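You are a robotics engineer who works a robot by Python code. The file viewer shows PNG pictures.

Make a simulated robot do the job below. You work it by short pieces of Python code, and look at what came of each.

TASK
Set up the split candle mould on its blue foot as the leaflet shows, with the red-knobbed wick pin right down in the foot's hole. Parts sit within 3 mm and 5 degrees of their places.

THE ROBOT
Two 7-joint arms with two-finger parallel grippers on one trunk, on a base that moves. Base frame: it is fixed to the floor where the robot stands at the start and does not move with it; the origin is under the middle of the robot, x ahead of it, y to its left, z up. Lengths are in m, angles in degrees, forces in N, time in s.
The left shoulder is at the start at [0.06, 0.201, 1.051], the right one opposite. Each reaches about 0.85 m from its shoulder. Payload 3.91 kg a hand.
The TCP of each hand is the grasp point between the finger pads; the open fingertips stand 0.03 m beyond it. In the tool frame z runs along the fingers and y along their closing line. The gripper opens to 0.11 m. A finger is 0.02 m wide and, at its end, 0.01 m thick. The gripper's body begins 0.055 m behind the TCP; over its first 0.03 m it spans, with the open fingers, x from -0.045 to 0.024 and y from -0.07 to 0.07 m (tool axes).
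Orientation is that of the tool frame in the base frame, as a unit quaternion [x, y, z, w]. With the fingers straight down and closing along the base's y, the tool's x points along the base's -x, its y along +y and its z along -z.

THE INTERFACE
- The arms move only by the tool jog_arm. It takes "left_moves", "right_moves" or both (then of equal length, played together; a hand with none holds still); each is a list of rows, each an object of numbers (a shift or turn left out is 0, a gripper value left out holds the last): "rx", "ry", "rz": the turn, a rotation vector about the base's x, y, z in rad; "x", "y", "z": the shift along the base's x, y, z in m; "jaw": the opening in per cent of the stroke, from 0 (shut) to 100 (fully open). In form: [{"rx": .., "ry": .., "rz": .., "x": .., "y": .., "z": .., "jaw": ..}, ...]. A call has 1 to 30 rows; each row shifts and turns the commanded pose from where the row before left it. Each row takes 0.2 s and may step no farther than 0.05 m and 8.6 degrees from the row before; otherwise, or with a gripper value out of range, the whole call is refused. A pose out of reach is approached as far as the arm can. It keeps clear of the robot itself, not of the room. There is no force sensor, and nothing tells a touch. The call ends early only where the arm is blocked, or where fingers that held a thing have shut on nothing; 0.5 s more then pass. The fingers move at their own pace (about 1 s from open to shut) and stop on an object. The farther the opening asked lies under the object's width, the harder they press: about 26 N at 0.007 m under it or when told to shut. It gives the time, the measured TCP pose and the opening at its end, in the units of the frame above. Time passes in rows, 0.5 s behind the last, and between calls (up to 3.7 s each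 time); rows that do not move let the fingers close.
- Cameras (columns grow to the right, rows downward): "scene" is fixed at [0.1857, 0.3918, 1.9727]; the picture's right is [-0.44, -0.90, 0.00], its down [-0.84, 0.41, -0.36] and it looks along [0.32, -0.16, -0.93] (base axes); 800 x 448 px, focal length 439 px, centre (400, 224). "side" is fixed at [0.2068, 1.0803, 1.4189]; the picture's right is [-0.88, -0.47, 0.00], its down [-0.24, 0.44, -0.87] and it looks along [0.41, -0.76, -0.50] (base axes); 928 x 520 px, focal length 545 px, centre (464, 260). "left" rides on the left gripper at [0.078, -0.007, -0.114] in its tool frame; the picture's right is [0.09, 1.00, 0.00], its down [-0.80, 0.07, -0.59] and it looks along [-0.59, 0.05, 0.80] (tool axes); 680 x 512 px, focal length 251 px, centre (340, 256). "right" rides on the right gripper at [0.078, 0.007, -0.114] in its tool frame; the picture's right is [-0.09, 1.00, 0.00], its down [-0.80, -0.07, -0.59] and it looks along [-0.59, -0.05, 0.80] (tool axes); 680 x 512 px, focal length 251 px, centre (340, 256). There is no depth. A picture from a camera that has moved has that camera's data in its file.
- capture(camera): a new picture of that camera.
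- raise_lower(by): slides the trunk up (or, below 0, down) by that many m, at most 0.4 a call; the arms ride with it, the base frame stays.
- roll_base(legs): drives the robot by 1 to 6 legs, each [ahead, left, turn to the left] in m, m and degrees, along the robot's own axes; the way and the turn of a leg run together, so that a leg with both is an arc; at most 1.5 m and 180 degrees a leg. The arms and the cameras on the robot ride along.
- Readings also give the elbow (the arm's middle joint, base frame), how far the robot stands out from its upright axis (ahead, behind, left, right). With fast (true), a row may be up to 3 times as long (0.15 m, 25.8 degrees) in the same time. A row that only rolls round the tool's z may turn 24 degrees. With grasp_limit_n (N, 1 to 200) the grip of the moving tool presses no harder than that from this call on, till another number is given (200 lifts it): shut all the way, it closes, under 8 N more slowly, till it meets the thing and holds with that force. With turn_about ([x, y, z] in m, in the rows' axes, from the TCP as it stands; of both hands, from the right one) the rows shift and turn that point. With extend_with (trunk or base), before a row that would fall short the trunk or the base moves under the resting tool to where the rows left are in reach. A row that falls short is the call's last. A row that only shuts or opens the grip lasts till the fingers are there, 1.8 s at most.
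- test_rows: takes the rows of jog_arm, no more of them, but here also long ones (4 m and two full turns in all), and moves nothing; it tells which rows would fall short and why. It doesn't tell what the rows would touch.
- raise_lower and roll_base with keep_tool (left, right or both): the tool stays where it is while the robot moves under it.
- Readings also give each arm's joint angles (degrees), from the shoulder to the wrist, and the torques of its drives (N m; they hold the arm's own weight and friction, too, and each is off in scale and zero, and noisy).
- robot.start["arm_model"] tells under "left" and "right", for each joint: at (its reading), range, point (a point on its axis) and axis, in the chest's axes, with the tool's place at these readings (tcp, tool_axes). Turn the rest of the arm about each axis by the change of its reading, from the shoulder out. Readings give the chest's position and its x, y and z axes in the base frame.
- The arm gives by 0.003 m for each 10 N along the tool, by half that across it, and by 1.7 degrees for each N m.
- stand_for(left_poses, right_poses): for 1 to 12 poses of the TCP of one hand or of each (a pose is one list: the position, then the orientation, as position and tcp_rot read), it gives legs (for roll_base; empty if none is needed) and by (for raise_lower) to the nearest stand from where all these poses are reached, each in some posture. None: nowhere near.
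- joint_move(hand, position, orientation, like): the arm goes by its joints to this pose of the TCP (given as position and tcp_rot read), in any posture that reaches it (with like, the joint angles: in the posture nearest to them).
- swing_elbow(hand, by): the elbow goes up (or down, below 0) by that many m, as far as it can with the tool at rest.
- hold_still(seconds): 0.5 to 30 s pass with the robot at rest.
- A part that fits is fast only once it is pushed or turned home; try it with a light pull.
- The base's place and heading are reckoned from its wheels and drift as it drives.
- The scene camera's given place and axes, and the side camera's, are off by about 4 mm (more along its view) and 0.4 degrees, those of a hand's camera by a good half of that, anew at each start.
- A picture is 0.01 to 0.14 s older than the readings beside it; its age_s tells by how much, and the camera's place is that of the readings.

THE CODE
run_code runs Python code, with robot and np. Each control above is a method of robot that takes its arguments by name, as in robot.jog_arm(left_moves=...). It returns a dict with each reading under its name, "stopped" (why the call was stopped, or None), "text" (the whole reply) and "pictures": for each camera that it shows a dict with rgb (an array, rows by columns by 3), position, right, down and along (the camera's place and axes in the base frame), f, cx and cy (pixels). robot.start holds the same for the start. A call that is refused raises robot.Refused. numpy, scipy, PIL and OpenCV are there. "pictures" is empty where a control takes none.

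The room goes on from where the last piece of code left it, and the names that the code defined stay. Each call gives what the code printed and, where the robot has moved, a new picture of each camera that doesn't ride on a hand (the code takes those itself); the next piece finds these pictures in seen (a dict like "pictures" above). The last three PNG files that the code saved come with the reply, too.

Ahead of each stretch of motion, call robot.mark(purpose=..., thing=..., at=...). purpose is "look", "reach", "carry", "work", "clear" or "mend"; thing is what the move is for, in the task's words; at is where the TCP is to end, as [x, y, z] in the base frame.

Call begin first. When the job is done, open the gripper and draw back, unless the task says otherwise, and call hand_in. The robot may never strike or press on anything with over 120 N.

Request:
begin()

```text
The code runs in /workdir/runs/start0.
clock: 0.0
left_position: [0.3272, 0.4033, 1.1369]
left_tcp_rot: [0.001, 1.0, 0.0, -0.001]
left_width: 0.1099
left_joint angles: [12.7, -5.3, -5.1, 94.0, -19.6, 85.2, -17.2]
left_joint torques: [-1.24, -5.57, 1.82, -5.16, -0.04, 0.06, 0.0]
left_elbow: [0.0306, 0.3059, 1.3698]
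right_position: [0.3041, 0.0539, 1.1754]
right_tcp_rot: [0.001, 1.0, 0.0, -0.001]
right_width: 0.1099
right_joint angles: [-42.4, 23.3, 18.1, 84.2, -16.8, 91.4, 62.4]
right_joint torques: [-3.47, -7.61, 1.63, -7.4, 0.08, 0.01, 0.07]
right_elbow: [0.159, -0.2205, 1.3753]
trunk travel left (down, up): [-0.495, 0.095]
robot x, y, heading: [-0.0014, -0.0032, 0.1]
stands out: [0.375, 0.287, 0.473, 0.298]
chest position: [0.0015, 0.0018, 1.0504]
chest axes: [[1.0, 0.0, -0.001], [0.0, 1.0, -0.0009], [0.001, 0.0009, 1.0]]
at 0 s; pictures: scene, side
```

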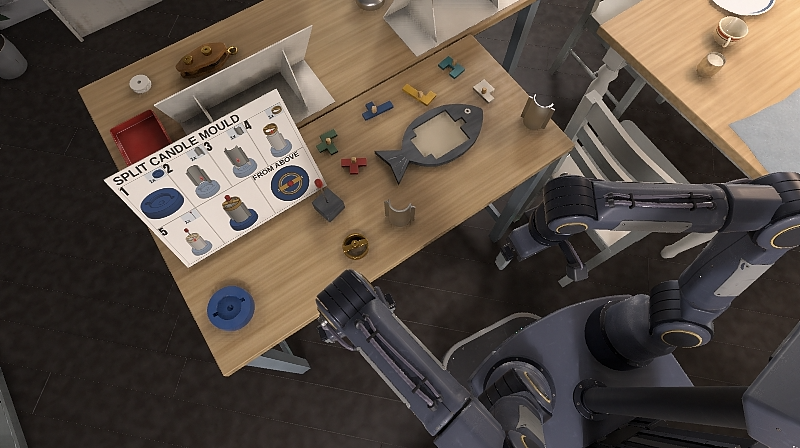

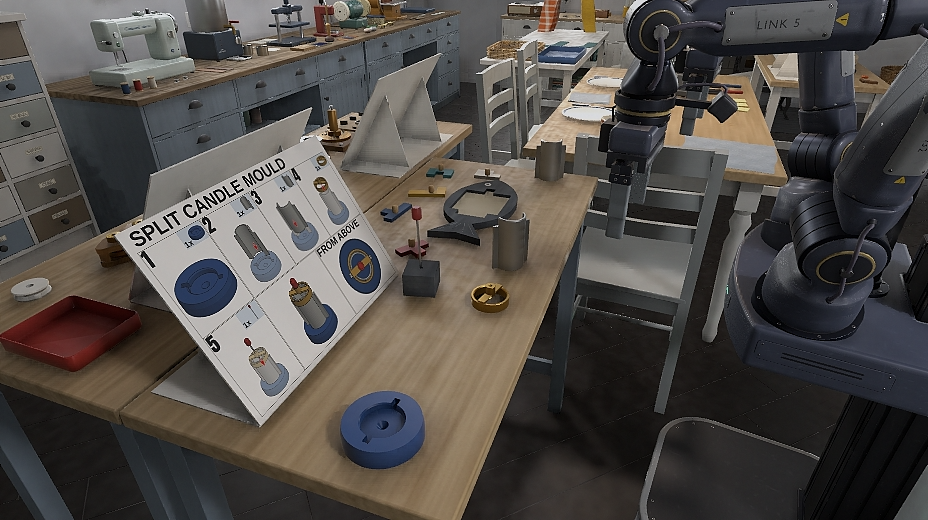

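```python
from PIL import Image
import cv2
print(robot.start.keys())
print(robot.start['arm_model'])
P={}
for c in ['scene','side','left','right']:
    r=robot.capture(camera=c)
    P[c]=r['pictures'][c]
    print(c,{k:v for k,v in P[c].items() if k!='rgb'})
def crop(p,box,s,name):
    im=Image.fromarray(p['rgb'] if isinstance(p,dict) else p).crop(box)
    im=im.resize((int(im.width*s),int(im.height*s)),Image.LANCZOS); im.save(name)
crop(P['side'],(100,120,420,440),4,'a.png')
crop(P['scene'],(95,80,345,280),5,'b.png')
Image.fromarray(np.hstack([P['left']['rgb'],P['right']['rgb']])).save('c.png')
```

```text
dict_keys(['stopped', 'text', 'clock', 'left_position', 'left_tcp_rot', 'left_width', 'left_joint angles', 'left_joint torques', 'left_elbow', 'right_position', 'right_tcp_rot', 'right_width', 'right_joint angles', 'right_joint torques', 'right_elbow', 'trunk travel left (down, up)', 'robot x, y, heading', 'stands out', 'chest position', 'chest axes', 'pictures', 'arm_model'])
{'left': {'at': [12.67, -5.29, -5.12, 93.97, -19.6, 85.22, -17.19], 'range': [[-129.0, 129.0], [-84.0, 118.0], [-147.0, 147.0], [2.0, 152.0], [-164.0, 164.0], [-115.0, 115.0], [-172.0, 172.0]], 'point': [[0.0591, 0.1454, -0.1508], [0.0589, 0.2005, 0.0005], [0.0497, 0.2331, 0.096], [0.0282, 0.3092, 0.319], [0.1232, 0.3386, 0.3108], [0.3252, 0.4011, 0.2934], [0.3253, 0.4012, 0.2234]], 'axis': [[-0.001, 0.3421, 0.9397], [-0.219, 0.9168, -0.334], [0.0909, -0.3216, -0.9425], [-0.3049, 0.892, -0.3338], [-0.9521, -0.2947, 0.0822], [-0.2957, 0.9553, 0.0006], [-0.001, -0.0009, 1.0]], 'slides': [False, False, False, False, False, False, False], 'tcp': [0.3254, 0.4013, 0.0884], 'tool_axes': [[-1.0, -0.0001, -0.001], [-0.0001, 1.0, 0.0009], [0.001, 0.0009, -1.0]]}, 'right': {'at': [-42.36, 23.26, 18.13, 84.19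, -16.84, 91.44, 62.43], 'range': [[-129.0, 129.0], [-84.0, 118.0], [-147.0, 147.0], [2.0, 152.0], [-164.0, 164.0], [-115.0, 115.0], [-172.0, 172.0]], 'point': [[0.0591, -0.147, -0.151], [0.0589, -0.2023, 0.0001], [0.0884, -0.209, 0.0969], [0.1572, -0.2246, 0.3227], [0.2034, -0.1362, 0.3254], [0.3016, 0.0518, 0.331], [0.3016, 0.0519, 0.261]], 'axis': [[0.001, 0.3437, -0.9391], [-0.6741, 0.6939, 0.2533], [0.2908, -0.066, 0.9545], [-0.8519, 0.4363, 0.2897], [0.4627, 0.8861, 0.0264], [-0.8864, 0.4629, 0.0], [0.0006, 0.0011, -1.0]], 'slides': [False, False, False, False, False, False, False], 'tcp': [0.3017, 0.052, 0.126], 'tool_axes': [[-1.0, 0.0001, -0.0006], [0.0001, 1.0, 0.0011], [0.0006, 0.0011, -1.0]]}}
scene {'position': array([0.1857, 0.3918, 1.9727]), 'right': array([-0.4418, -0.8971,  0.    ]), 'down': array([-0.8375,  0.4124, -0.3585]), 'along': array([ 0.3216, -0.1584, -0.9335]), 'f': 439.1, 'cx': 400.0, 'cy': 224.0, 'age_s': 0.095}
side {'position': array([0.2068, 1.0803, 1.4189]), 'right': array([-0.8808, -0.4734,  0.    ]), 'down': array([-0.2363,  0.4396, -0.8666]), 'along': array([ 0.4103, -0.7633, -0.499 ]), 'f': 545.3, 'cx': 464.0, 'cy': 260.0, 'age_s': 0.077}
left {'position': array([0.2498, 0.397 , 1.2516]), 'right': array([-0.0862,  0.9963, -0.0012]), 'down': array([0.8009, 0.07  , 0.5947]), 'along': array([ 0.5925,  0.0504, -0.804 ]), 'f': 251.3, 'cx': 340.0, 'cy': 256.0, 'age_s': 0.07}
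right {'position': array([0.2266, 0.0612, 1.29  ]), 'right': array([ 8.630e-02,  9.963e-01, -7.000e-04]), 'down': array([ 0.8015, -0.069 ,  0.594 ]), 'along': array([ 0.5918, -0.0518, -0.8045]), 'f': 251.3, 'cx': 340.0, 'cy': 256.0, 'age_s': 0.093}
at 0 s; pictures: a.png, b.png, c.png
```

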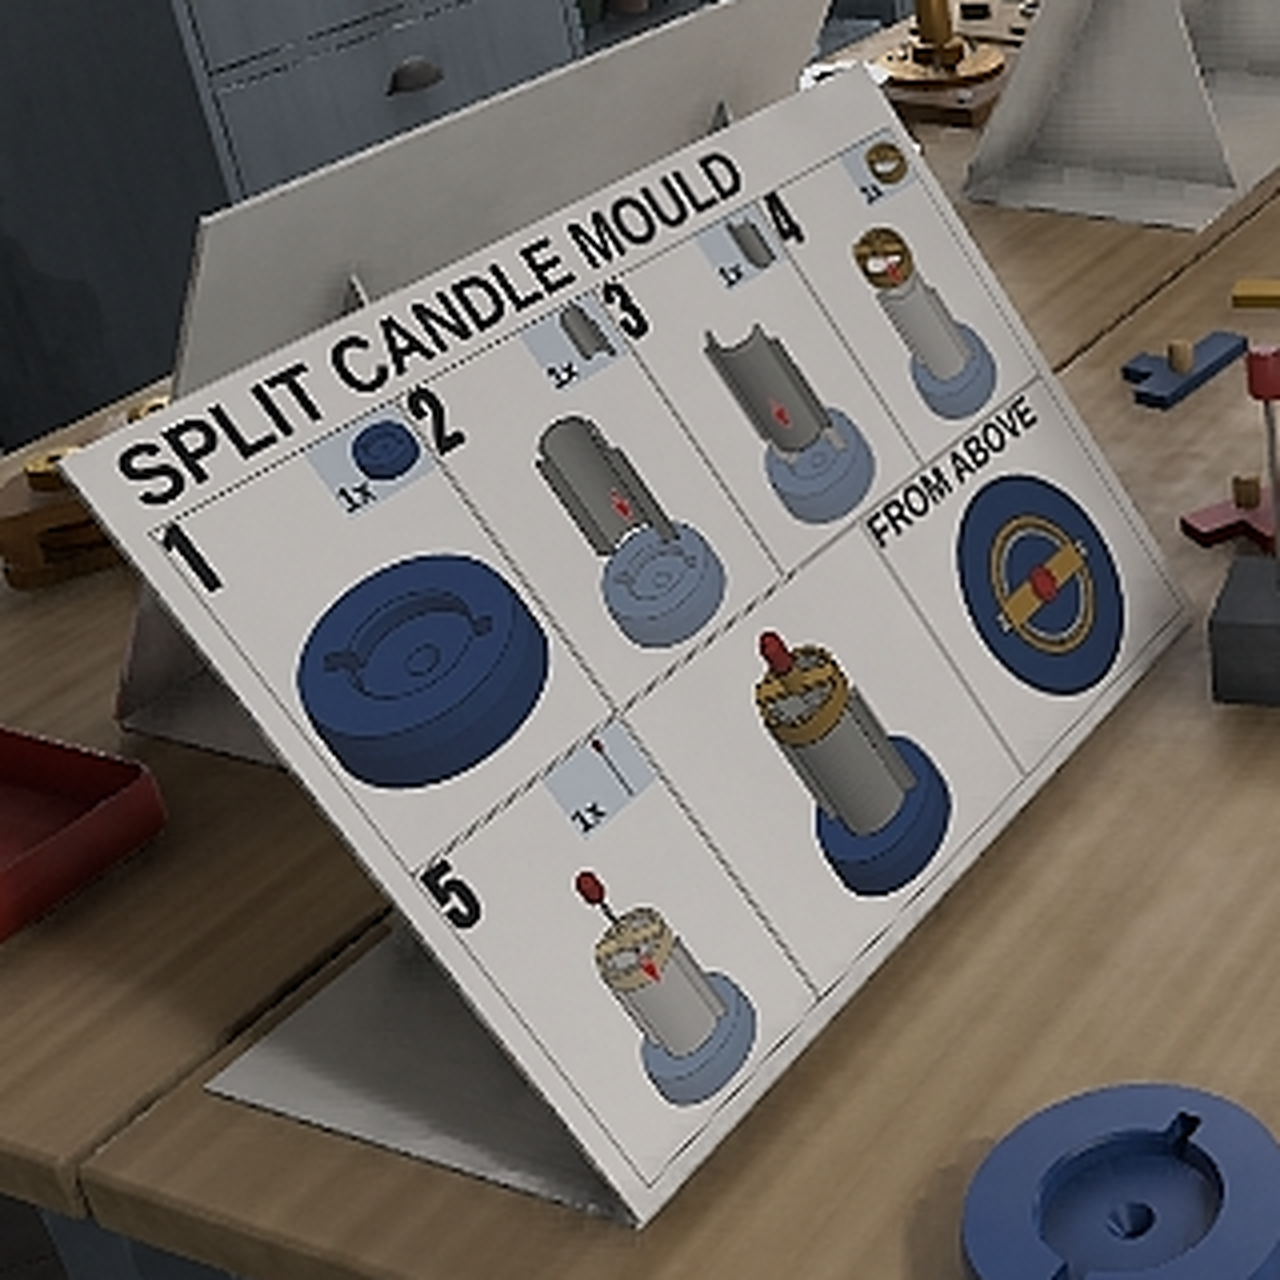

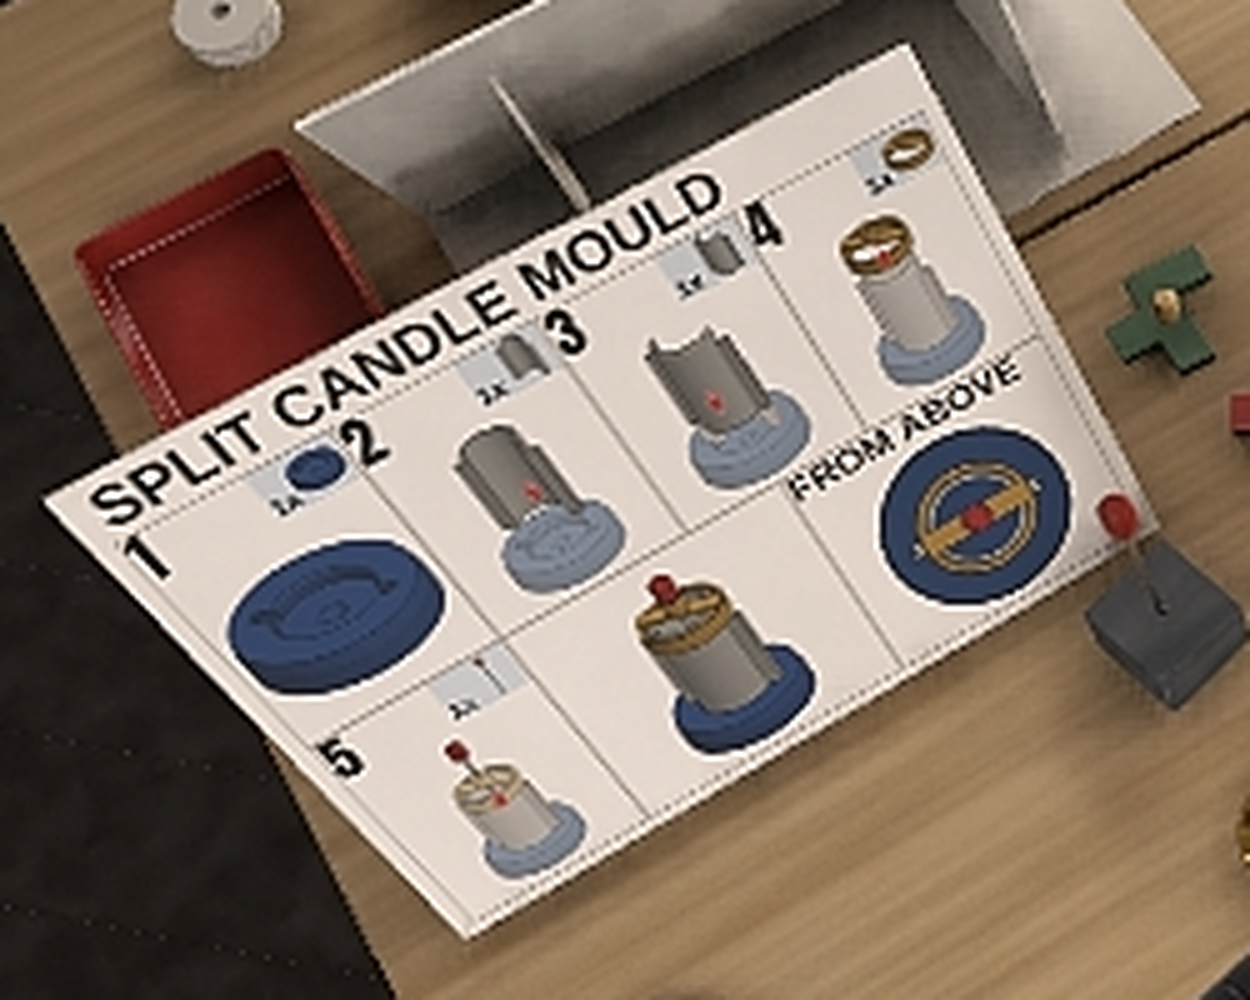

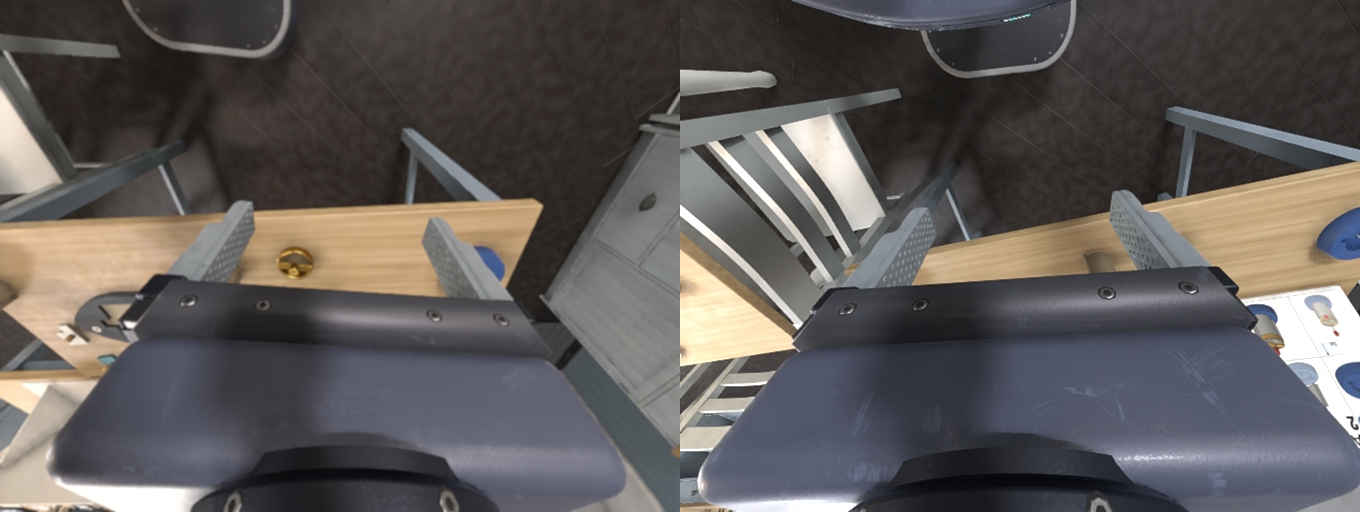

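```python
def cap(c,n=1):
    ps=[robot.capture(camera=c)['pictures'][c] for _ in range(n)]
    p=dict(ps[-1]); p['rgb']=np.mean([q['rgb'].astype(float) for q in ps],0).round().astype(np.uint8)
    return p
import time
t=time.time()
a=cap('side');b=cap('side');print(np.abs(a['rgb'].astype(int)-b['rgb']).mean(),time.time()-t)
from PIL import ImageDraw
def tile(p,box,s,grid=10):
    rgb=p['rgb'] if isinstance(p,dict) else p
    im=Image.fromarray(rgb).crop(box)
    im=im.resize((int(im.width*s),int(im.height*s)),Image.BICUBIC)
    d=ImageDraw.Draw(im)
    if grid:
        for u in range((box[0]//grid+1)*grid,box[2],grid):
            x=(u-box[0])*s; d.line([(x,0),(x,6)],fill=(0,255,0)); d.text((x-8,7),str(u),fill=(0,255,0))
        for v in range((box[1]//grid+1)*grid,box[3],grid):
            y=(v-box[1])*s; d.line([(0,y),(6,y)],fill=(0,255,0)); d.text((8,y-5),str(v),fill=(0,255,0))
    return im
def sheet(ims,name,cols=2):
    w=max(i.width for i in ims);h=max(i.height for i in ims)
    rows=(len(ims)+cols-1)//cols
    S=Image.new('RGB',(w*cols,h*rows))
    for k,i in enumerate(ims): S.paste(i,((k%cols)*w,(k//cols)*h))
    S.save(name)
S=P['side'];C=P['scene']
sheet([tile(S,(333,380,433,480),7),tile(S,(455,210,555,320),6.4),tile(S,(375,200,475,300),7),tile(S,(515,125,585,195),10)],'a.png')
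sheet([tile(C,(196,272,266,342),10),tile(C,(335,185,425,275),7.8),tile(C,(295,165,365,235),10),tile(C,(505,80,575,150),10)],'b.png')
sheet([tile(P['left'],(260,230,330,300),10),tile(P['right'],(610,195,680,265),10)],'c.png')
```

```text
0.7949360355879752 1.2305824756622314
at 0 s; pictures: a.png, b.png, c.png
```

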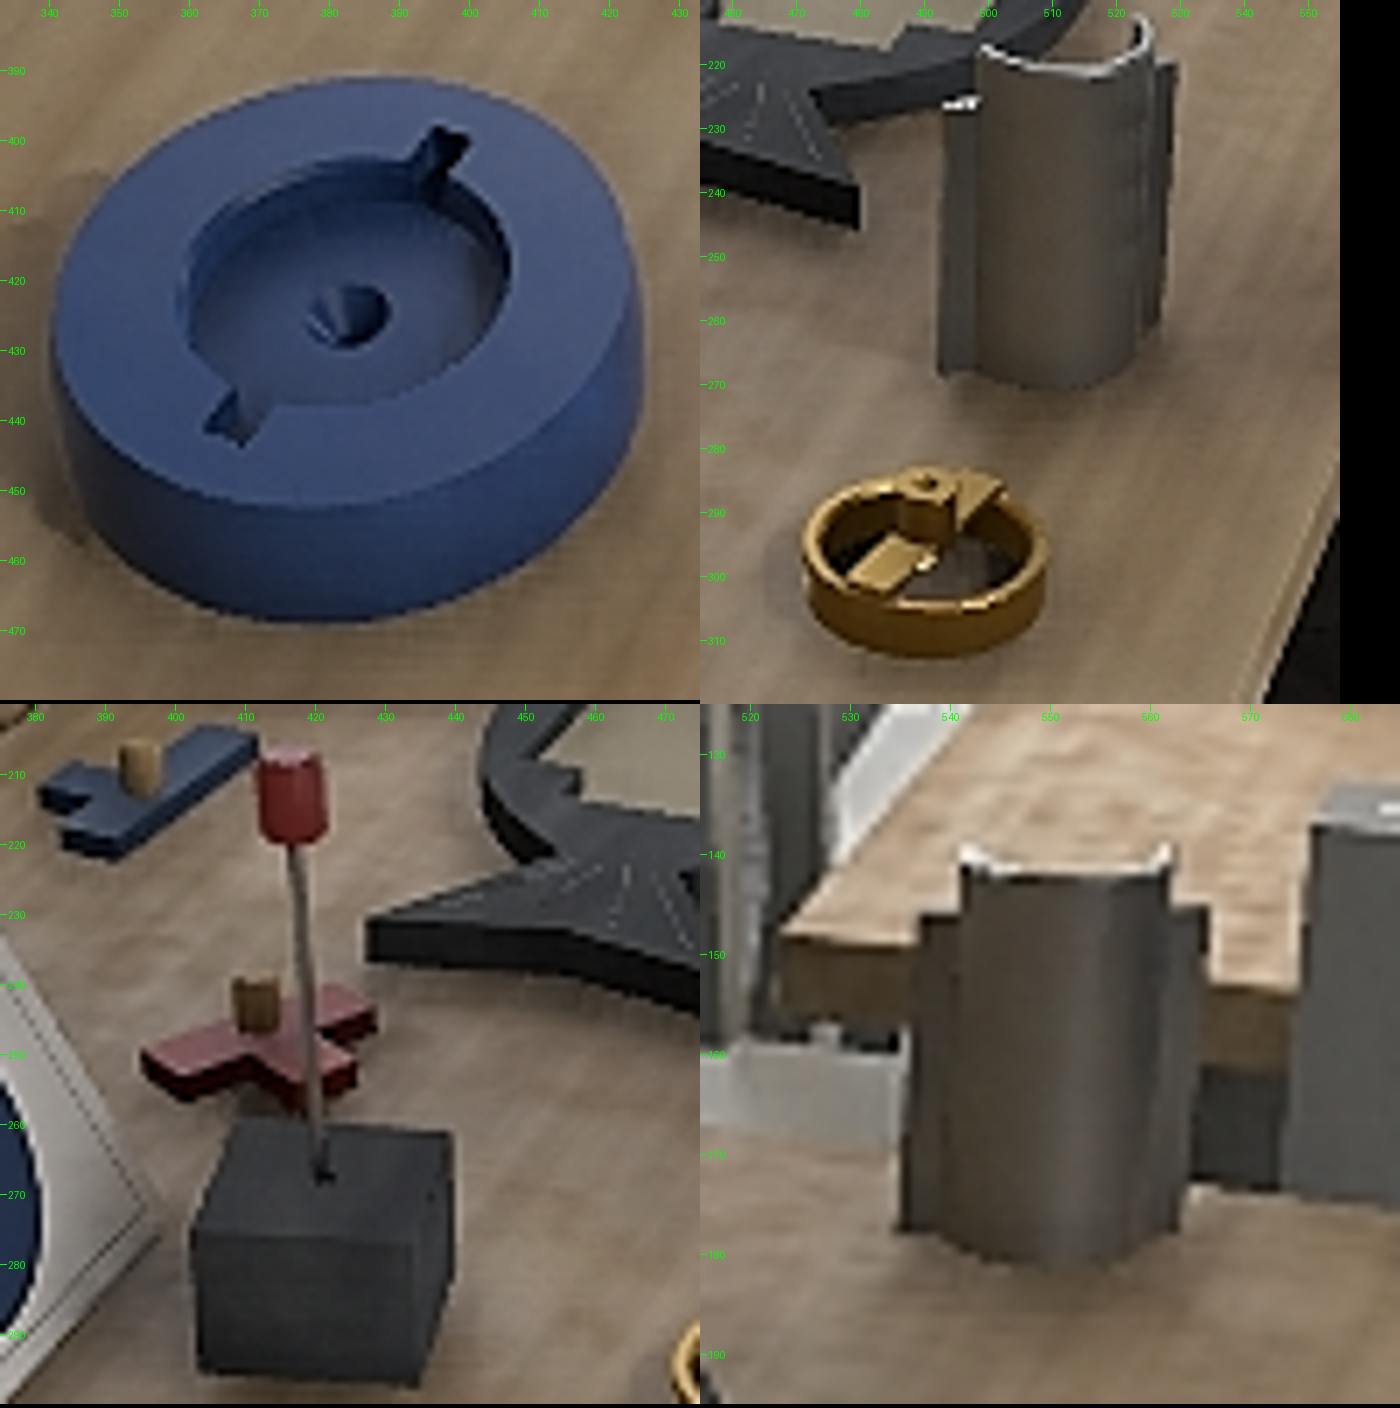

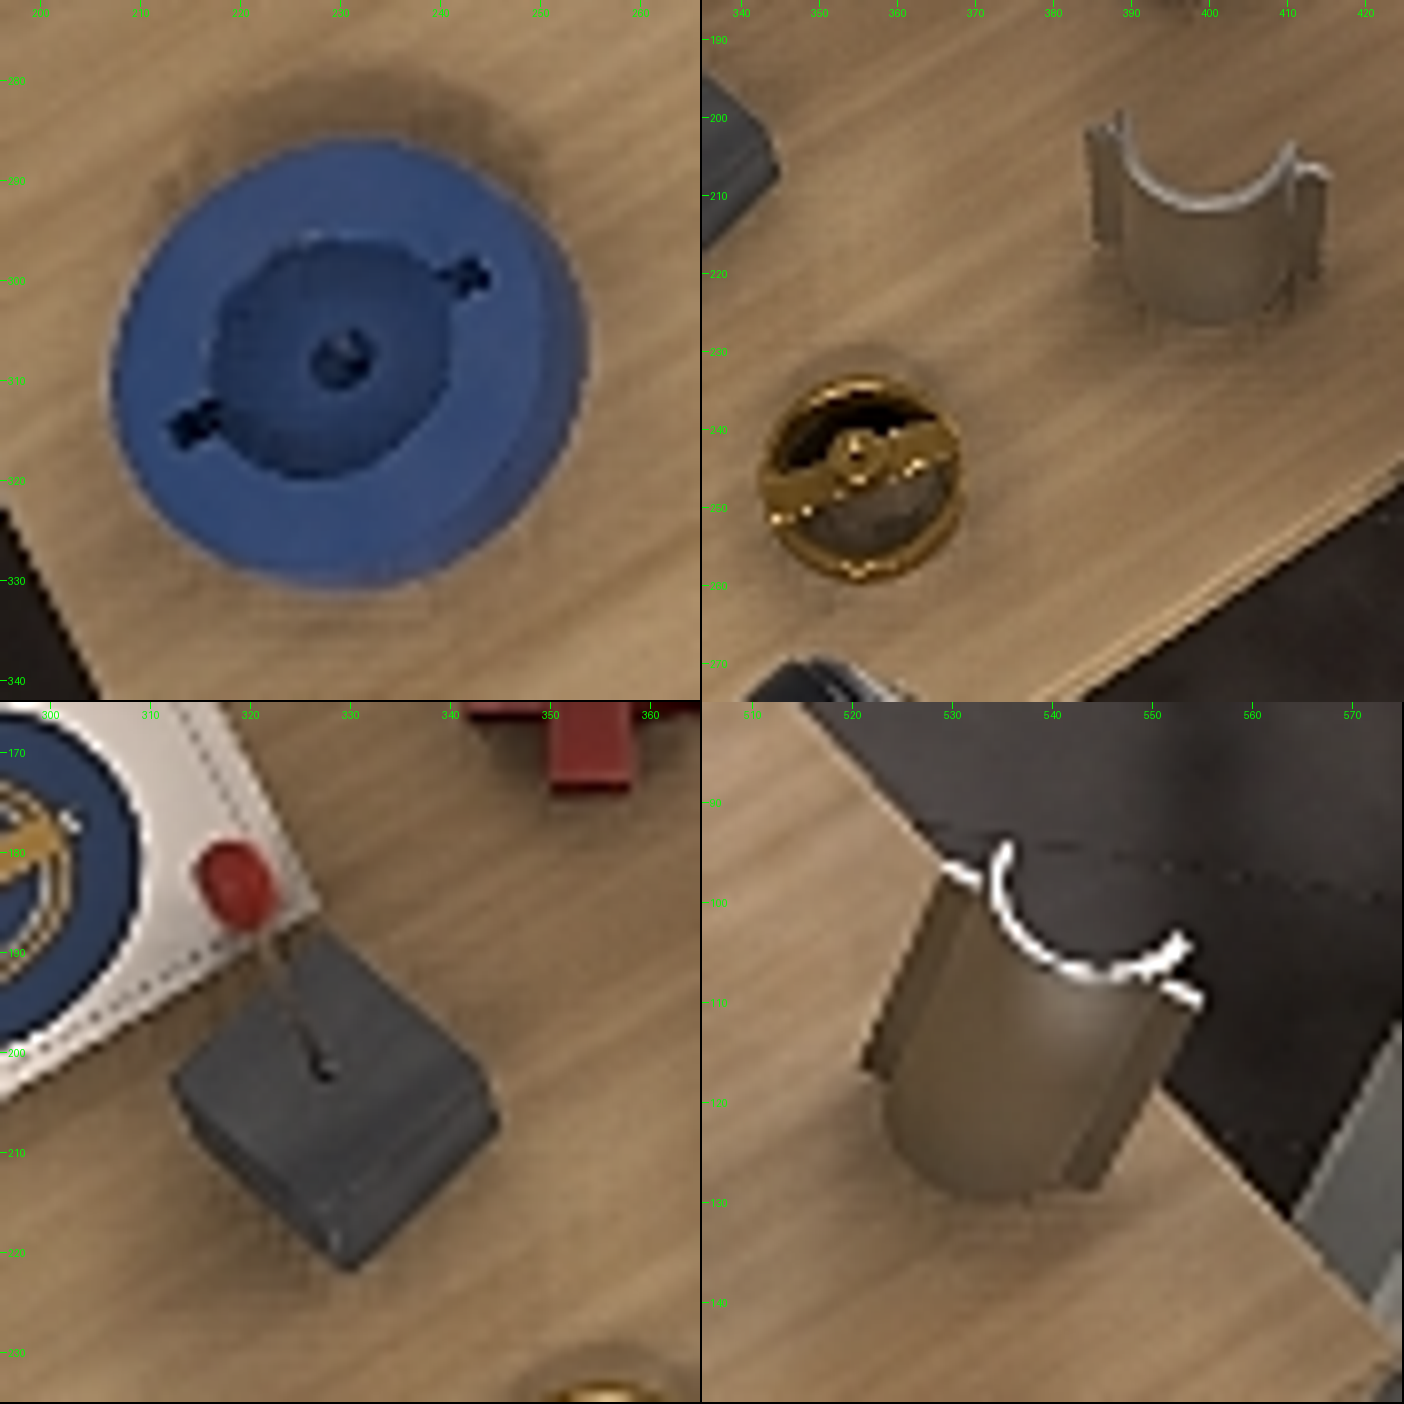

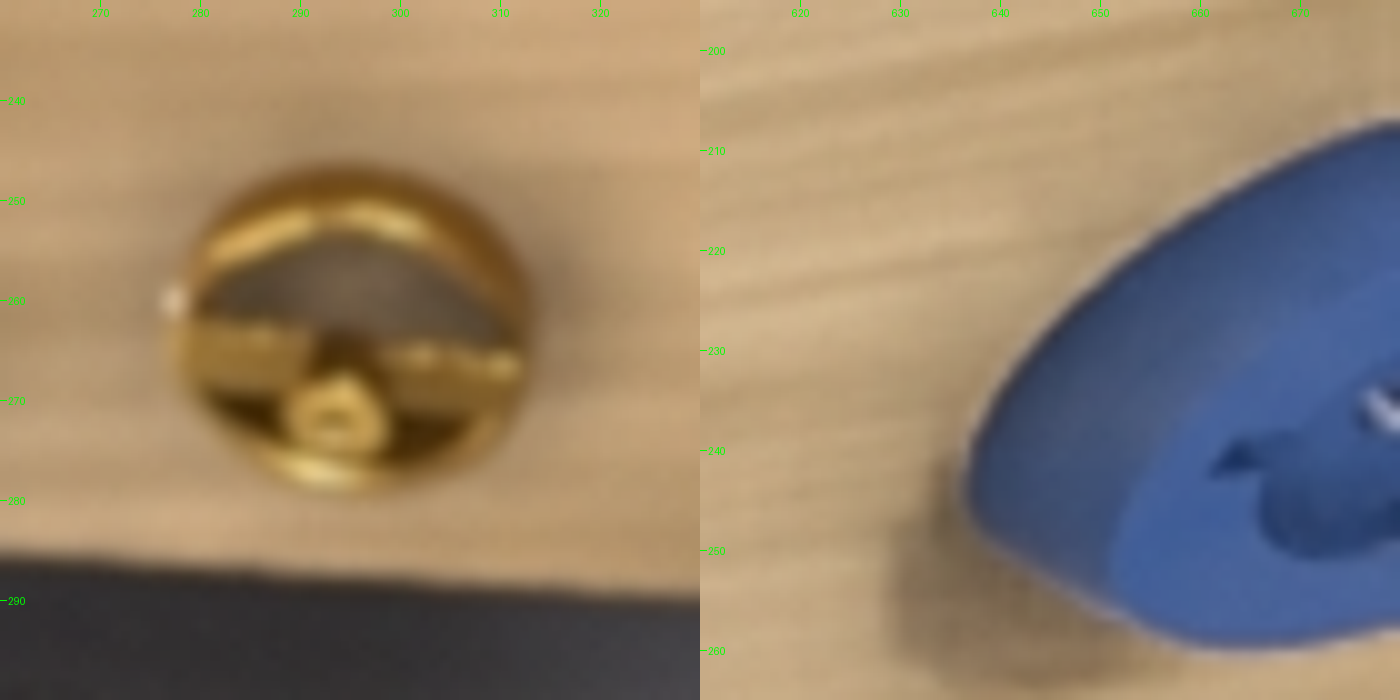

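```python
from scipy.spatial.transform import Rotation as Rot
from scipy.optimize import least_squares
np.set_printoptions(precision=4,suppress=True,linewidth=150)
def ray(p,u,v):
    d=p['along']+p['right']*(u-p['cx'])/p['f']+p['down']*(v-p['cy'])/p['f']
    return np.array(p['position']),d/np.linalg.norm(d)
def onz(p,u,v,z):
    o,d=ray(p,u,v); return o+d*(z-o[2])/d[2]
def proj(p,X):
    X=np.asarray(X,float)-p['position']; z=X@p['along']
    return np.stack([p['cx']+p['f']*(X@p['right'])/z,p['cy']+p['f']*(X@p['down'])/z],-1)
def tri(*obs):
    A=np.zeros((3,3));b=np.zeros(3)
    rs=[ray(*o) for o in obs]
    for o,d in rs:
        M=np.eye(3)-np.outer(d,d);A+=M;b+=M@o
    X=np.linalg.solve(A,b)
    return X,[round(float(np.linalg.norm(np.cross(X-o,d))),4) for o,d in rs]
S=cap('side',6);C=cap('scene',6);L0=cap('left',3);R0=cap('right',3)
S0,C0=S,C
print('foot notch far',tri((S,397.5,399),(C,244,299)))
print('foot notch near',tri((S,364.5,442.5),(C,213.3,315.5)))
print('foot hole',tri((S,382.7,425),(C,230.2,308)))
print('cap hub top',tri((S,490.5,285.5),(C,354.8,243),(L0,293.3,271.8)))
print('cap hub top',tri((S,490.5,285.5),(C,354.8,243)))
print('pin top',tri((S,416.3,207.3),(C,317.8,182)))
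print('block hole',tri((S,421.2,267.3),(C,327.5,202.3)))
print('A tip1',tri((S,499,217.3),(C,388.5,199.5)))
print('A tip2',tri((S,523.5,213),(C,410.7,203.5)))
print('A fl1',tri((S,493,226.3),(C,384.3,202)))
print('A fl2',tri((S,529.5,220),(C,415.3,207.5)))
print('A fl1 bot',tri((S,492.3,268.7),(C,385.2,216.5)))
print('B tip1',tri((S,542,139.5),(C,535.5,94.2)))
print('B tip2',tri((S,561.3,139.3),(C,553,103.5)))
print('B fl1',tri((S,537,145.7),(C,529,96.5)))
print('B fl2',tri((S,566,145),(C,555,110)))
print('B fl1 bot',tri((S,535,178),(C,521,117)))
print('B fl2 bot',tri((S,563,178),(C,544.3,128.7)))
print('table corner',tri((S,598,178),(C,575,143)))
print('table corner',tri((L0,543,204),(C,224,376)))
src=np.float32([[113.5,234],[316,135],[399,274],[260,427]])
H=cv2.getPerspectiveTransform(src-.5,np.float32([[0,0],[1600,0],[1600,1100],[0,1100]]))
Image.fromarray(cv2.warpPerspective(S['rgb'],H,(1600,1100),flags=cv2.INTER_CUBIC)).save('a.png')
```

```text
foot notch far (array([0.5481, 0.6423, 0.8878]), [0.0034, 0.0034])
foot notch near (array([0.5426, 0.7231, 0.8869]), [0.0037, 0.0037])
foot hole (array([0.5449, 0.6826, 0.8781]), [0.0037, 0.0037])
cap hub top (array([0.5571, 0.3362, 0.895 ]), [0.0037, 0.0042, 0.0005])
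cap hub top (array([0.5572, 0.3363, 0.8953]), [0.004, 0.004])
pin top (array([0.6912, 0.3594, 1.0281]), [0.0031, 0.0031])
block hole (array([0.69  , 0.3551, 0.9055]), [0.0035, 0.0035])
A tip1 (array([0.5984, 0.2179, 0.9707]), [0.0038, 0.0038])
A tip2 (array([0.566 , 0.1727, 0.968 ]), [0.0031, 0.0031])
A fl1 (array([0.6049, 0.2277, 0.9539]), [0.0028, 0.0028])
A fl2 (array([0.5567, 0.1635, 0.9513]), [0.0037, 0.0037])
A fl1 bot (array([0.6033, 0.2291, 0.8604]), [0.0031, 0.0031])
B tip1 (array([ 0.7063, -0.2847,  0.9678]), [0.0046, 0.0046])
B tip2 (array([ 0.6602, -0.3113,  0.9674]), [0.0037, 0.0037])
B fl1 (array([ 0.7158, -0.2748,  0.9521]), [0.0047, 0.0047])
B fl2 (array([ 0.6467, -0.3147,  0.9527]), [0.0037, 0.0037])
B fl1 bot (array([ 0.7136, -0.2743,  0.8592]), [0.0034, 0.0034])
B fl2 bot (array([ 0.6475, -0.3154,  0.8577]), [0.0047, 0.0047])
table corner (array([ 0.5656, -0.3715,  0.8541]), [0.0067, 0.0067])
table corner (array([0.4044, 0.7558, 0.855 ]), [0.002, 0.002])
at 0 s; pictures: a.png
```

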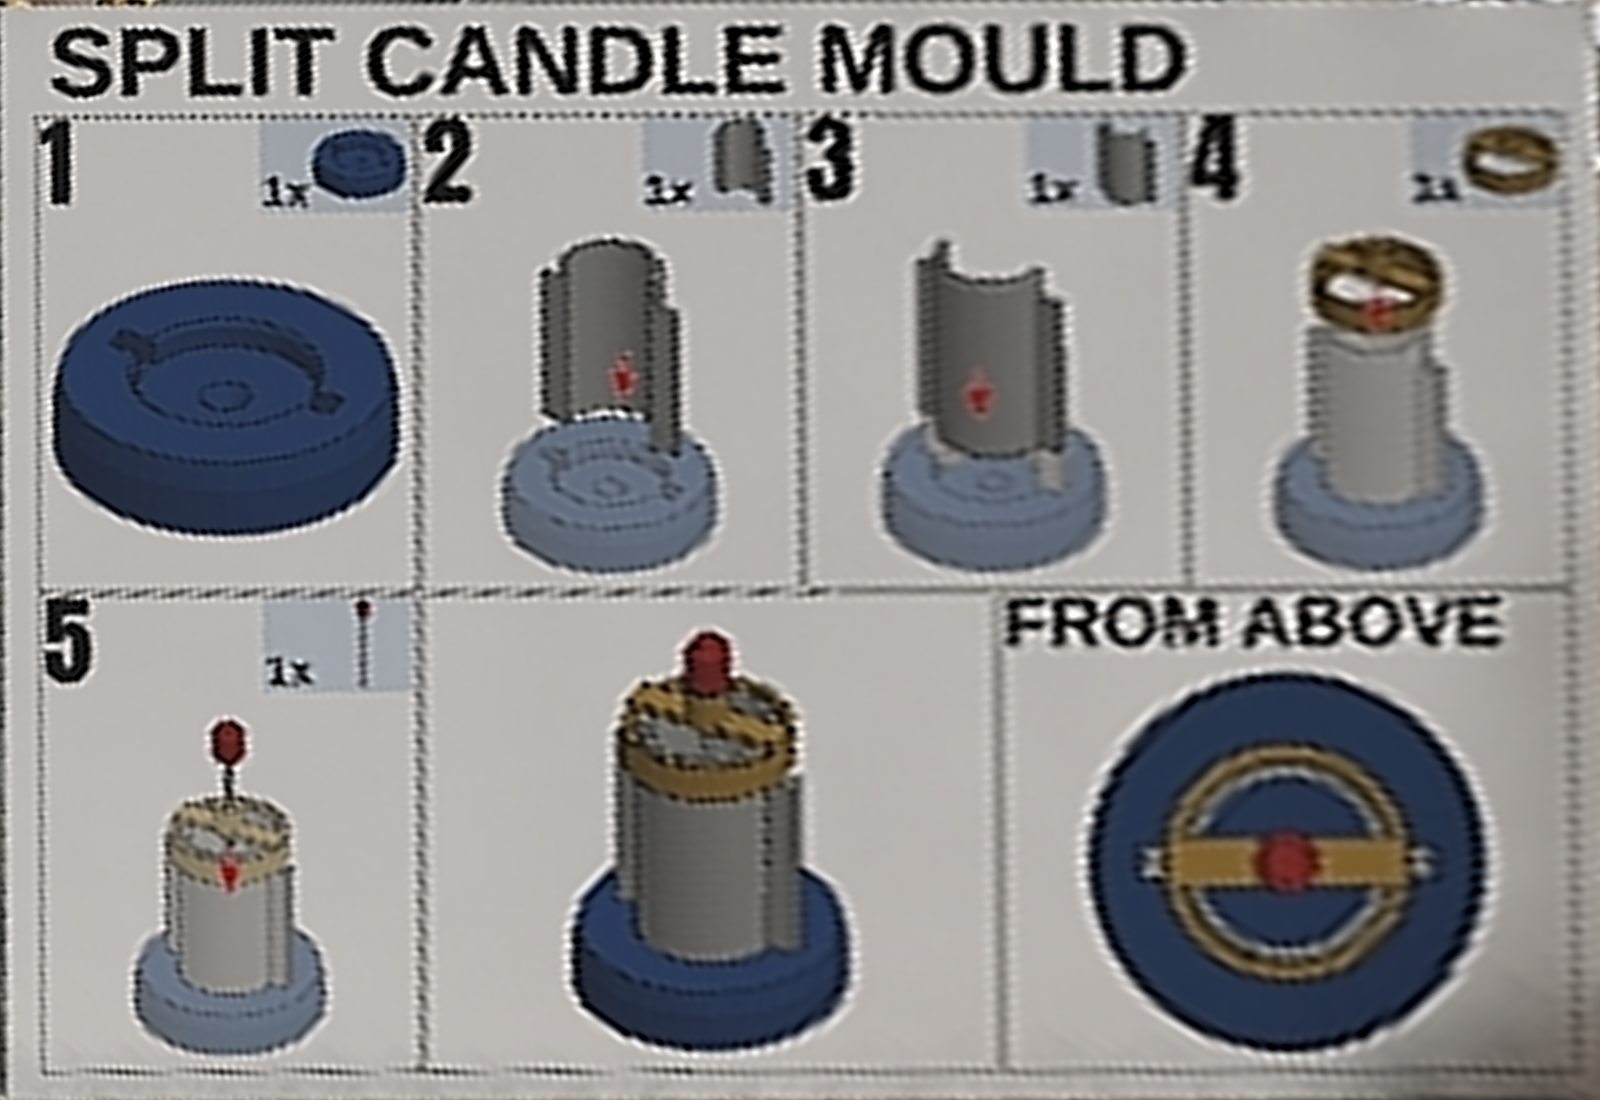

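```python
print('chair leg',onz(S,660,412,0),onz(R0,898-680,95,0),onz(L0,118,52,0))
print('chair post top',tri((S,582,135),(C,612,50)))
print('table leg R',onz(S,555,412,0),onz(L0,184,146,0))
print('table leg L',onz(L0,405,132,0),onz(R0,1170-680,113,0),onz(C,308,368,0))
for z in (0.1,0.2,0.3):
    print(z,'base front',onz(L0,215,54,z),onz(R0,1000-680,75,z),onz(C,470,335,z),onz(S,660,440,z))
print('chest front',tri((S,728,300),(C,530,322)),onz(R0,950-680,29,0.88),onz(R0,950-680,29,0.8))
def Q(psi): return (Rot.from_euler('z',psi,degrees=True)*Rot.from_quat([0,1,0,0]))
def pose(p,psi): return list(map(float,p))+list(map(float,Q(psi).as_quat()))
print(robot.stand_for(left_poses=[pose([0.56,0.212,0.96],53),pose([0.56,0.212,1.1],53)],right_poses=[pose([0.67,-0.274,0.96],30),pose([0.67,-0.274,1.1],30)])['text'])
print(robot.stand_for(left_poses=[pose([0.52,0.68,0.98],94),pose([0.52,0.68,1.12],94)],right_poses=[pose([0.573,0.685,0.98],-86),pose([0.573,0.685,1.1],-86),pose([0.557,0.336,0.89],0),pose([0.69,0.357,1.02],0),pose([0.69,0.357,1.19],0),pose([0.545,0.683,1.2],0)])['text'])
print('leaflet',[tri((S,*a),(C,*b))[0] for a,b in [((113.5,234),(103,179)),((316,135),(277,88.5)),((398,275),(327,185.5)),((260,427),(188.5,268))]])
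```

```text
chair leg [ 0.2601 -0.4734  0.    ] [ 0.2662 -0.4737 -0.    ] [ 0.2678 -0.466   0.    ]
chair post top (array([ 0.7296, -0.6164,  0.906 ]), [0.0439, 0.0439])
table leg R [ 0.5851 -0.2988  0.    ] [ 0.5975 -0.3076 -0.    ]
table leg L [0.4493 0.7089 0.    ] [0.4379 0.7183 0.    ] [0.4475 0.7011 0.    ]
0.1 base front [ 0.2422 -0.0536  0.1   ] [ 0.234  -0.0174  0.1   ] [0.2579 0.0313 0.1   ] [ 0.2332 -0.2441  0.1   ]
0.2 base front [ 0.2429 -0.0145  0.2   ] [ 0.2334 -0.0108  0.2   ] [0.254  0.0505 0.2   ] [ 0.2312 -0.1437  0.2   ]
0.3 base front [0.2436 0.0246 0.3   ] [ 0.2327 -0.0042  0.3   ] [0.2501 0.0698 0.3   ] [ 0.2292 -0.0433  0.3   ]
chest front (array([0.1798, 0.0047, 0.7892]), [0.0105, 0.0105]) [ 0.1788 -0.0204  0.88  ] [ 0.1695 -0.0364  0.8   ]
legs: [[0.15, -0.075, 0.0]]
by: 0.0
legs: [[0.15, 0.45, 0.0], [0.0, 0.0, 30.0]]
by: 0.0
leaflet [array([0.8482, 0.7719, 1.1257]), array([0.9059, 0.3545, 1.1244]), array([0.7601, 0.3344, 0.8578]), array([0.6984, 0.7511, 0.8612])]
at 0 s; pictures: scene, side
```

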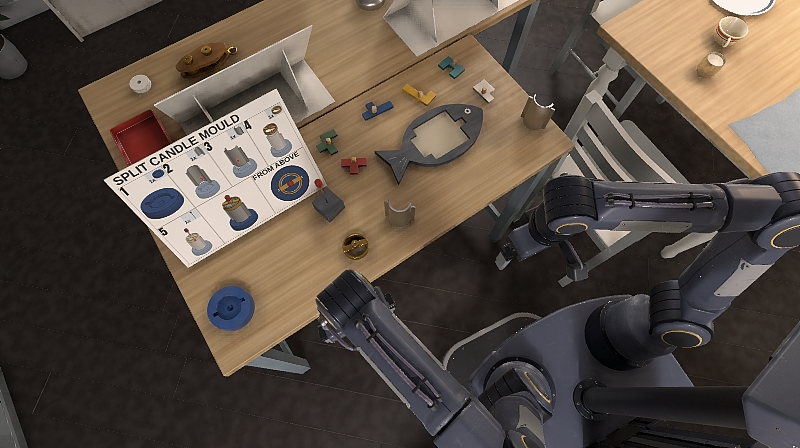

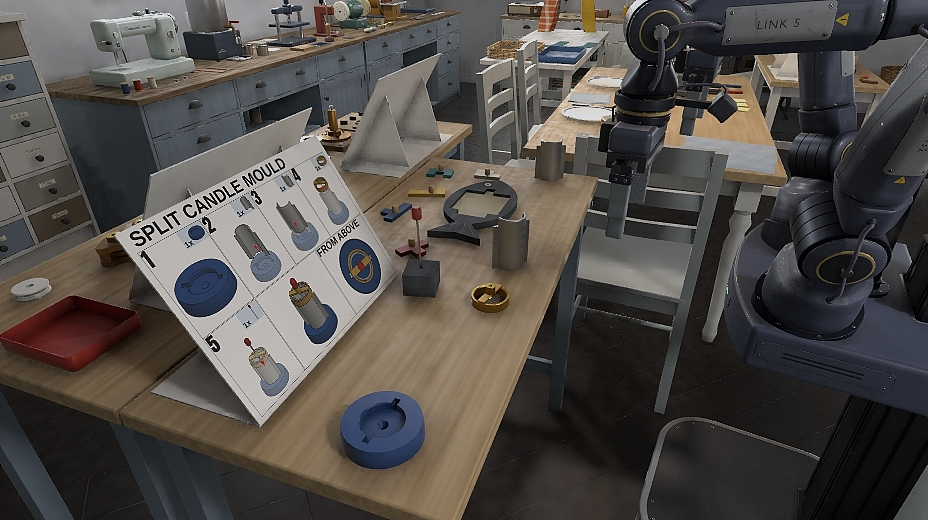

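```python
last=robot.start
def show(r):
    global last
    last=r
    print('stopped',r['stopped'],'clock',r['clock'],'base',r['robot x, y, heading'],'chest',r['chest position'])
    for h in ('left','right'):
        Rm=Rot.from_quat(r[h+'_tcp_rot']); e=(Rm*Q(0).inv()).as_euler('zyx',degrees=True)
        print(h,np.array(r[h+'_position']),'yaw,ry,rx',e.round(2),'w',r[h+'_width'],r[h+'_joint angles'],r[h+'_joint torques'])
def cur(h): return np.array(last[h+'_position']),Rot.from_quat(last[h+'_tcp_rot'])
from scipy.interpolate import BSpline
def path(h,pts,psi=None,jaw=None,n=None,v=0.04,w=7.5,R1=None,rs=(0,1)):
    # smooth rows through control points (corners are rounded)
    p0,R0_=cur(h); pts=np.vstack([p0,np.atleast_2d(pts)])
    if R1 is None: R1=Q(psi) if psi is not None else R0_
    k=min(2,len(pts)-1); m=len(pts)
    t=np.r_[[0]*k,np.linspace(0,1,m-k+1),[1]*k]
    dense=BSpline(t,pts,k)(np.linspace(0,1,400))
    s=np.r_[0,np.cumsum(np.linalg.norm(np.diff(dense,axis=0),axis=1))]+np.linspace(0,1e-9,400)
    rv=(R1*R0_.inv()).as_rotvec()
    def prof(n):
        x=(np.arange(n)+.5)/n; a=np.minimum(1,np.minimum(x,1-x)/0.25); return np.r_[0,np.cumsum(a)/a.sum()]
    def rp(f): return np.clip((f-rs[0])/(rs[1]-rs[0]),0,1)
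    if n is None:
        n=2
        while np.diff(prof(n)).max()*s[-1]>v or np.diff(rp(prof(n))).max()*np.degrees(np.linalg.norm(rv))>w: n+=1
    f=prof(n); X=np.stack([np.interp(f*s[-1],s,dense[:,i]) for i in range(3)],1)
    j0=last[h+'_width']/0.11*100
    rows=[]
    for i in range(n):
        d=X[i+1]-X[i]; r=rv*(rp(f[i+1])-rp(f[i]))
        row=dict(x=float(d[0]),y=float(d[1]),z=float(d[2]),rx=float(r[0]),ry=float(r[1]),rz=float(r[2]))
        if jaw is not None: row['jaw']=float(jaw)
        rows.append(row)
    return rows
def both(la,ra):
    n=max(len(path('left',**la)),len(path('right',**ra)))
    return dict(left_moves=path('left',n=n,**la),right_moves=path('right',n=n,**ra))
def u(a): return np.array([np.cos(np.radians(a)),np.sin(np.radians(a)),0])
print(onz(C,399,211.3,0.968),onz(S,512,221.3,0.968),onz(C,540,105.5,0.968),onz(S,551,141.7,0.968))
gA=np.array([0.582,0.196,0])+0.027*u(143); gB=np.array([0.683,-0.297,0])+0.027*u(120)
print(gA,gB)
robot.mark(purpose='reach',thing='the two mould halves',at=[float(gB[0]),float(gB[1]),0.963])
show(robot.roll_base(legs=[[0.15,0,0]]))
L1=cap('left',2);R1_=cap('right',2)
mv=both(dict(pts=[[gA[0],gA[1],1.12],[gA[0],gA[1],1.035]],psi=53,jaw=36),dict(pts=[[gB[0],gB[1],1.14],[gB[0],gB[1],1.035]],psi=30,jaw=36))
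print(len(mv['left_moves']),robot.test_rows(**mv)['text'])
Image.fromarray(np.hstack([L1['rgb'],R1_['rgb']])).save('a.png')
```

```text
[0.5632 0.2086 0.968 ] [0.567  0.2185 0.968 ] [ 0.6741 -0.2755  0.968 ] [ 0.6723 -0.2742  0.968 ]
[0.5604 0.2122 0.    ] [ 0.6695 -0.2736  0.    ]
stopped None clock 1.7 base [0.1529, -0.0013, -0.1] chest [0.1527, 0.002, 1.0483]
left [0.4807 0.4023 1.1372] yaw,ry,rx [-0.11  0.23 -0.11] w 0.1099 [12.7, -5.2, -5.1, 93.9, -19.6, 85.3, -17.2] [-1.35, -5.84, 1.8, -5.39, -0.04, 0.1, 0.0]
right [0.4558 0.0551 1.1752] yaw,ry,rx [-0.11  0.23 -0.11] w 0.1099 [-42.3, 23.3, 18.1, 84.1, -16.8, 91.6, 62.4] [-3.46, -7.7, 1.89, -7.61, 0.14, 0.03, 0.08]
15 every row is in reach
at 2 s; pictures: scene, side, a.png
```

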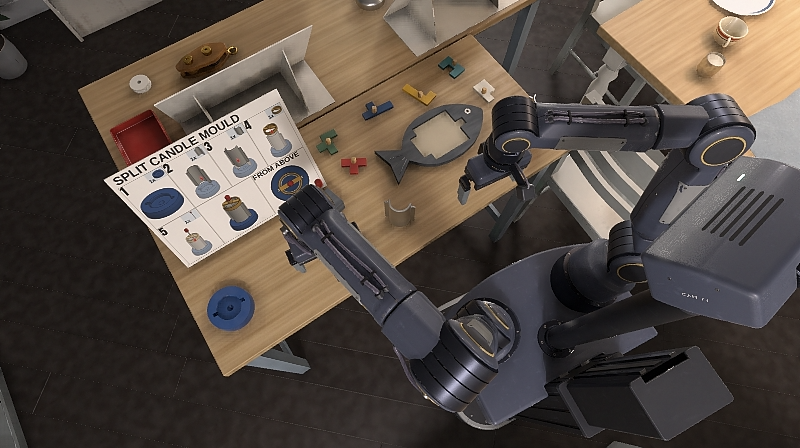

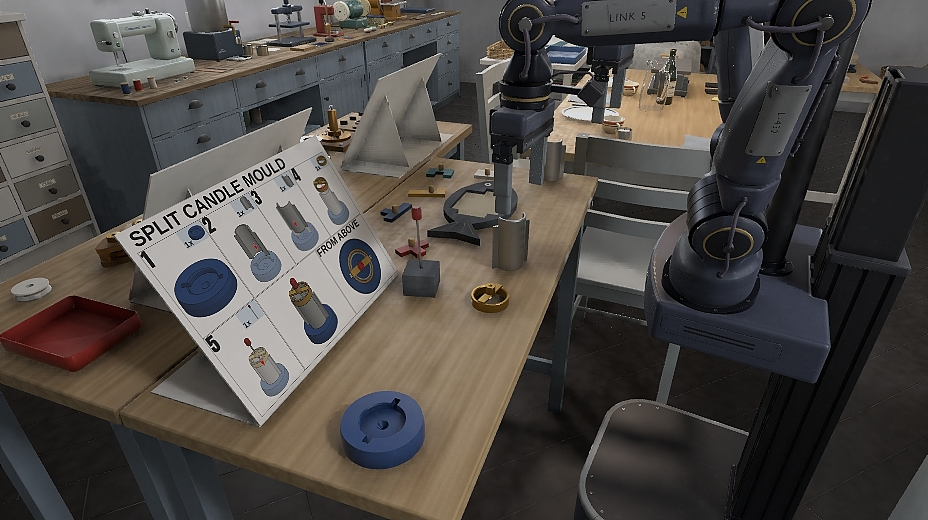

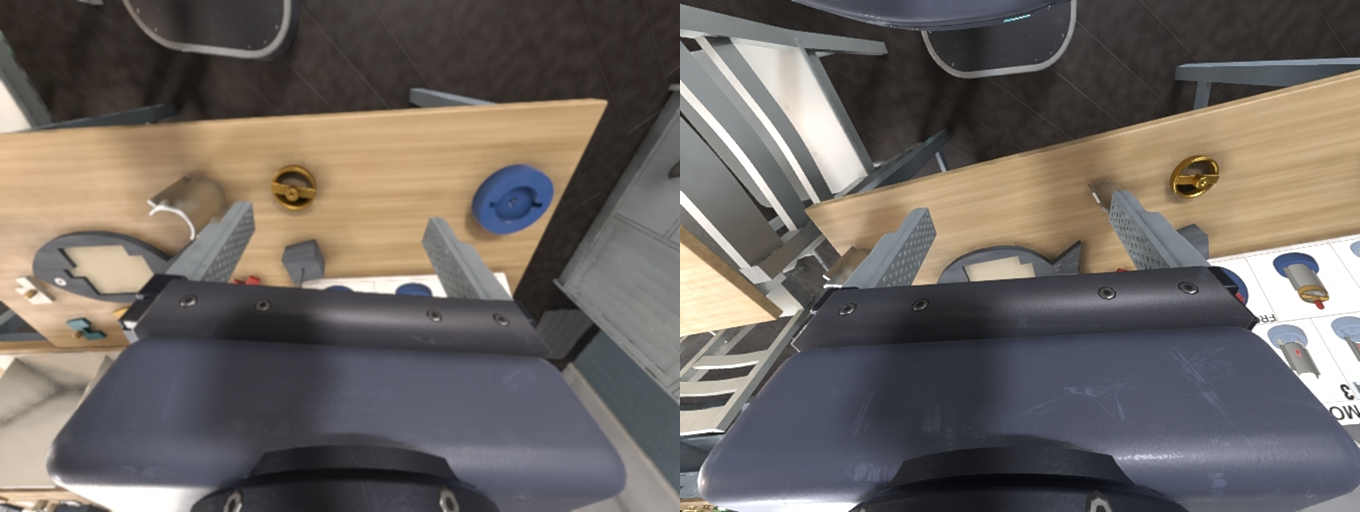

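```python
show(robot.jog_arm(**mv))
L2=cap('left',3);R2=cap('right',3)
Image.fromarray(np.hstack([L2['rgb'],R2['rgb']])).save('a.png')
sheet([tile(L2,(260,110,420,290),5),tile(R2,(260,110,420,290),5)],'b.png')
```

```text
stopped None clock 5.9 base [0.1527, -0.0014, -0.1] chest [0.1542, -0.0007, 1.0493]
left [0.5581 0.2119 1.0339] yaw,ry,rx [52.98 -0.1   0.05] w 0.0397 [-2.5, 12.8, 7.7, 105.6, -23.5, 67.1, 73.2] [-2.29, -8.29, 1.83, -5.01, 0.04, 0.13, -0.07]
right [ 0.6679 -0.2751  1.0375] yaw,ry,rx [30.02 -0.22  0.06] w 0.0401 [3.6, 27.6, 4.7, 80.0, -23.2, 73.7, -22.7] [-5.21, -12.09, 2.19, -7.07, 0.07, 0.02, 0.07]
at 6 s; pictures: scene, side, a.png, b.png
```

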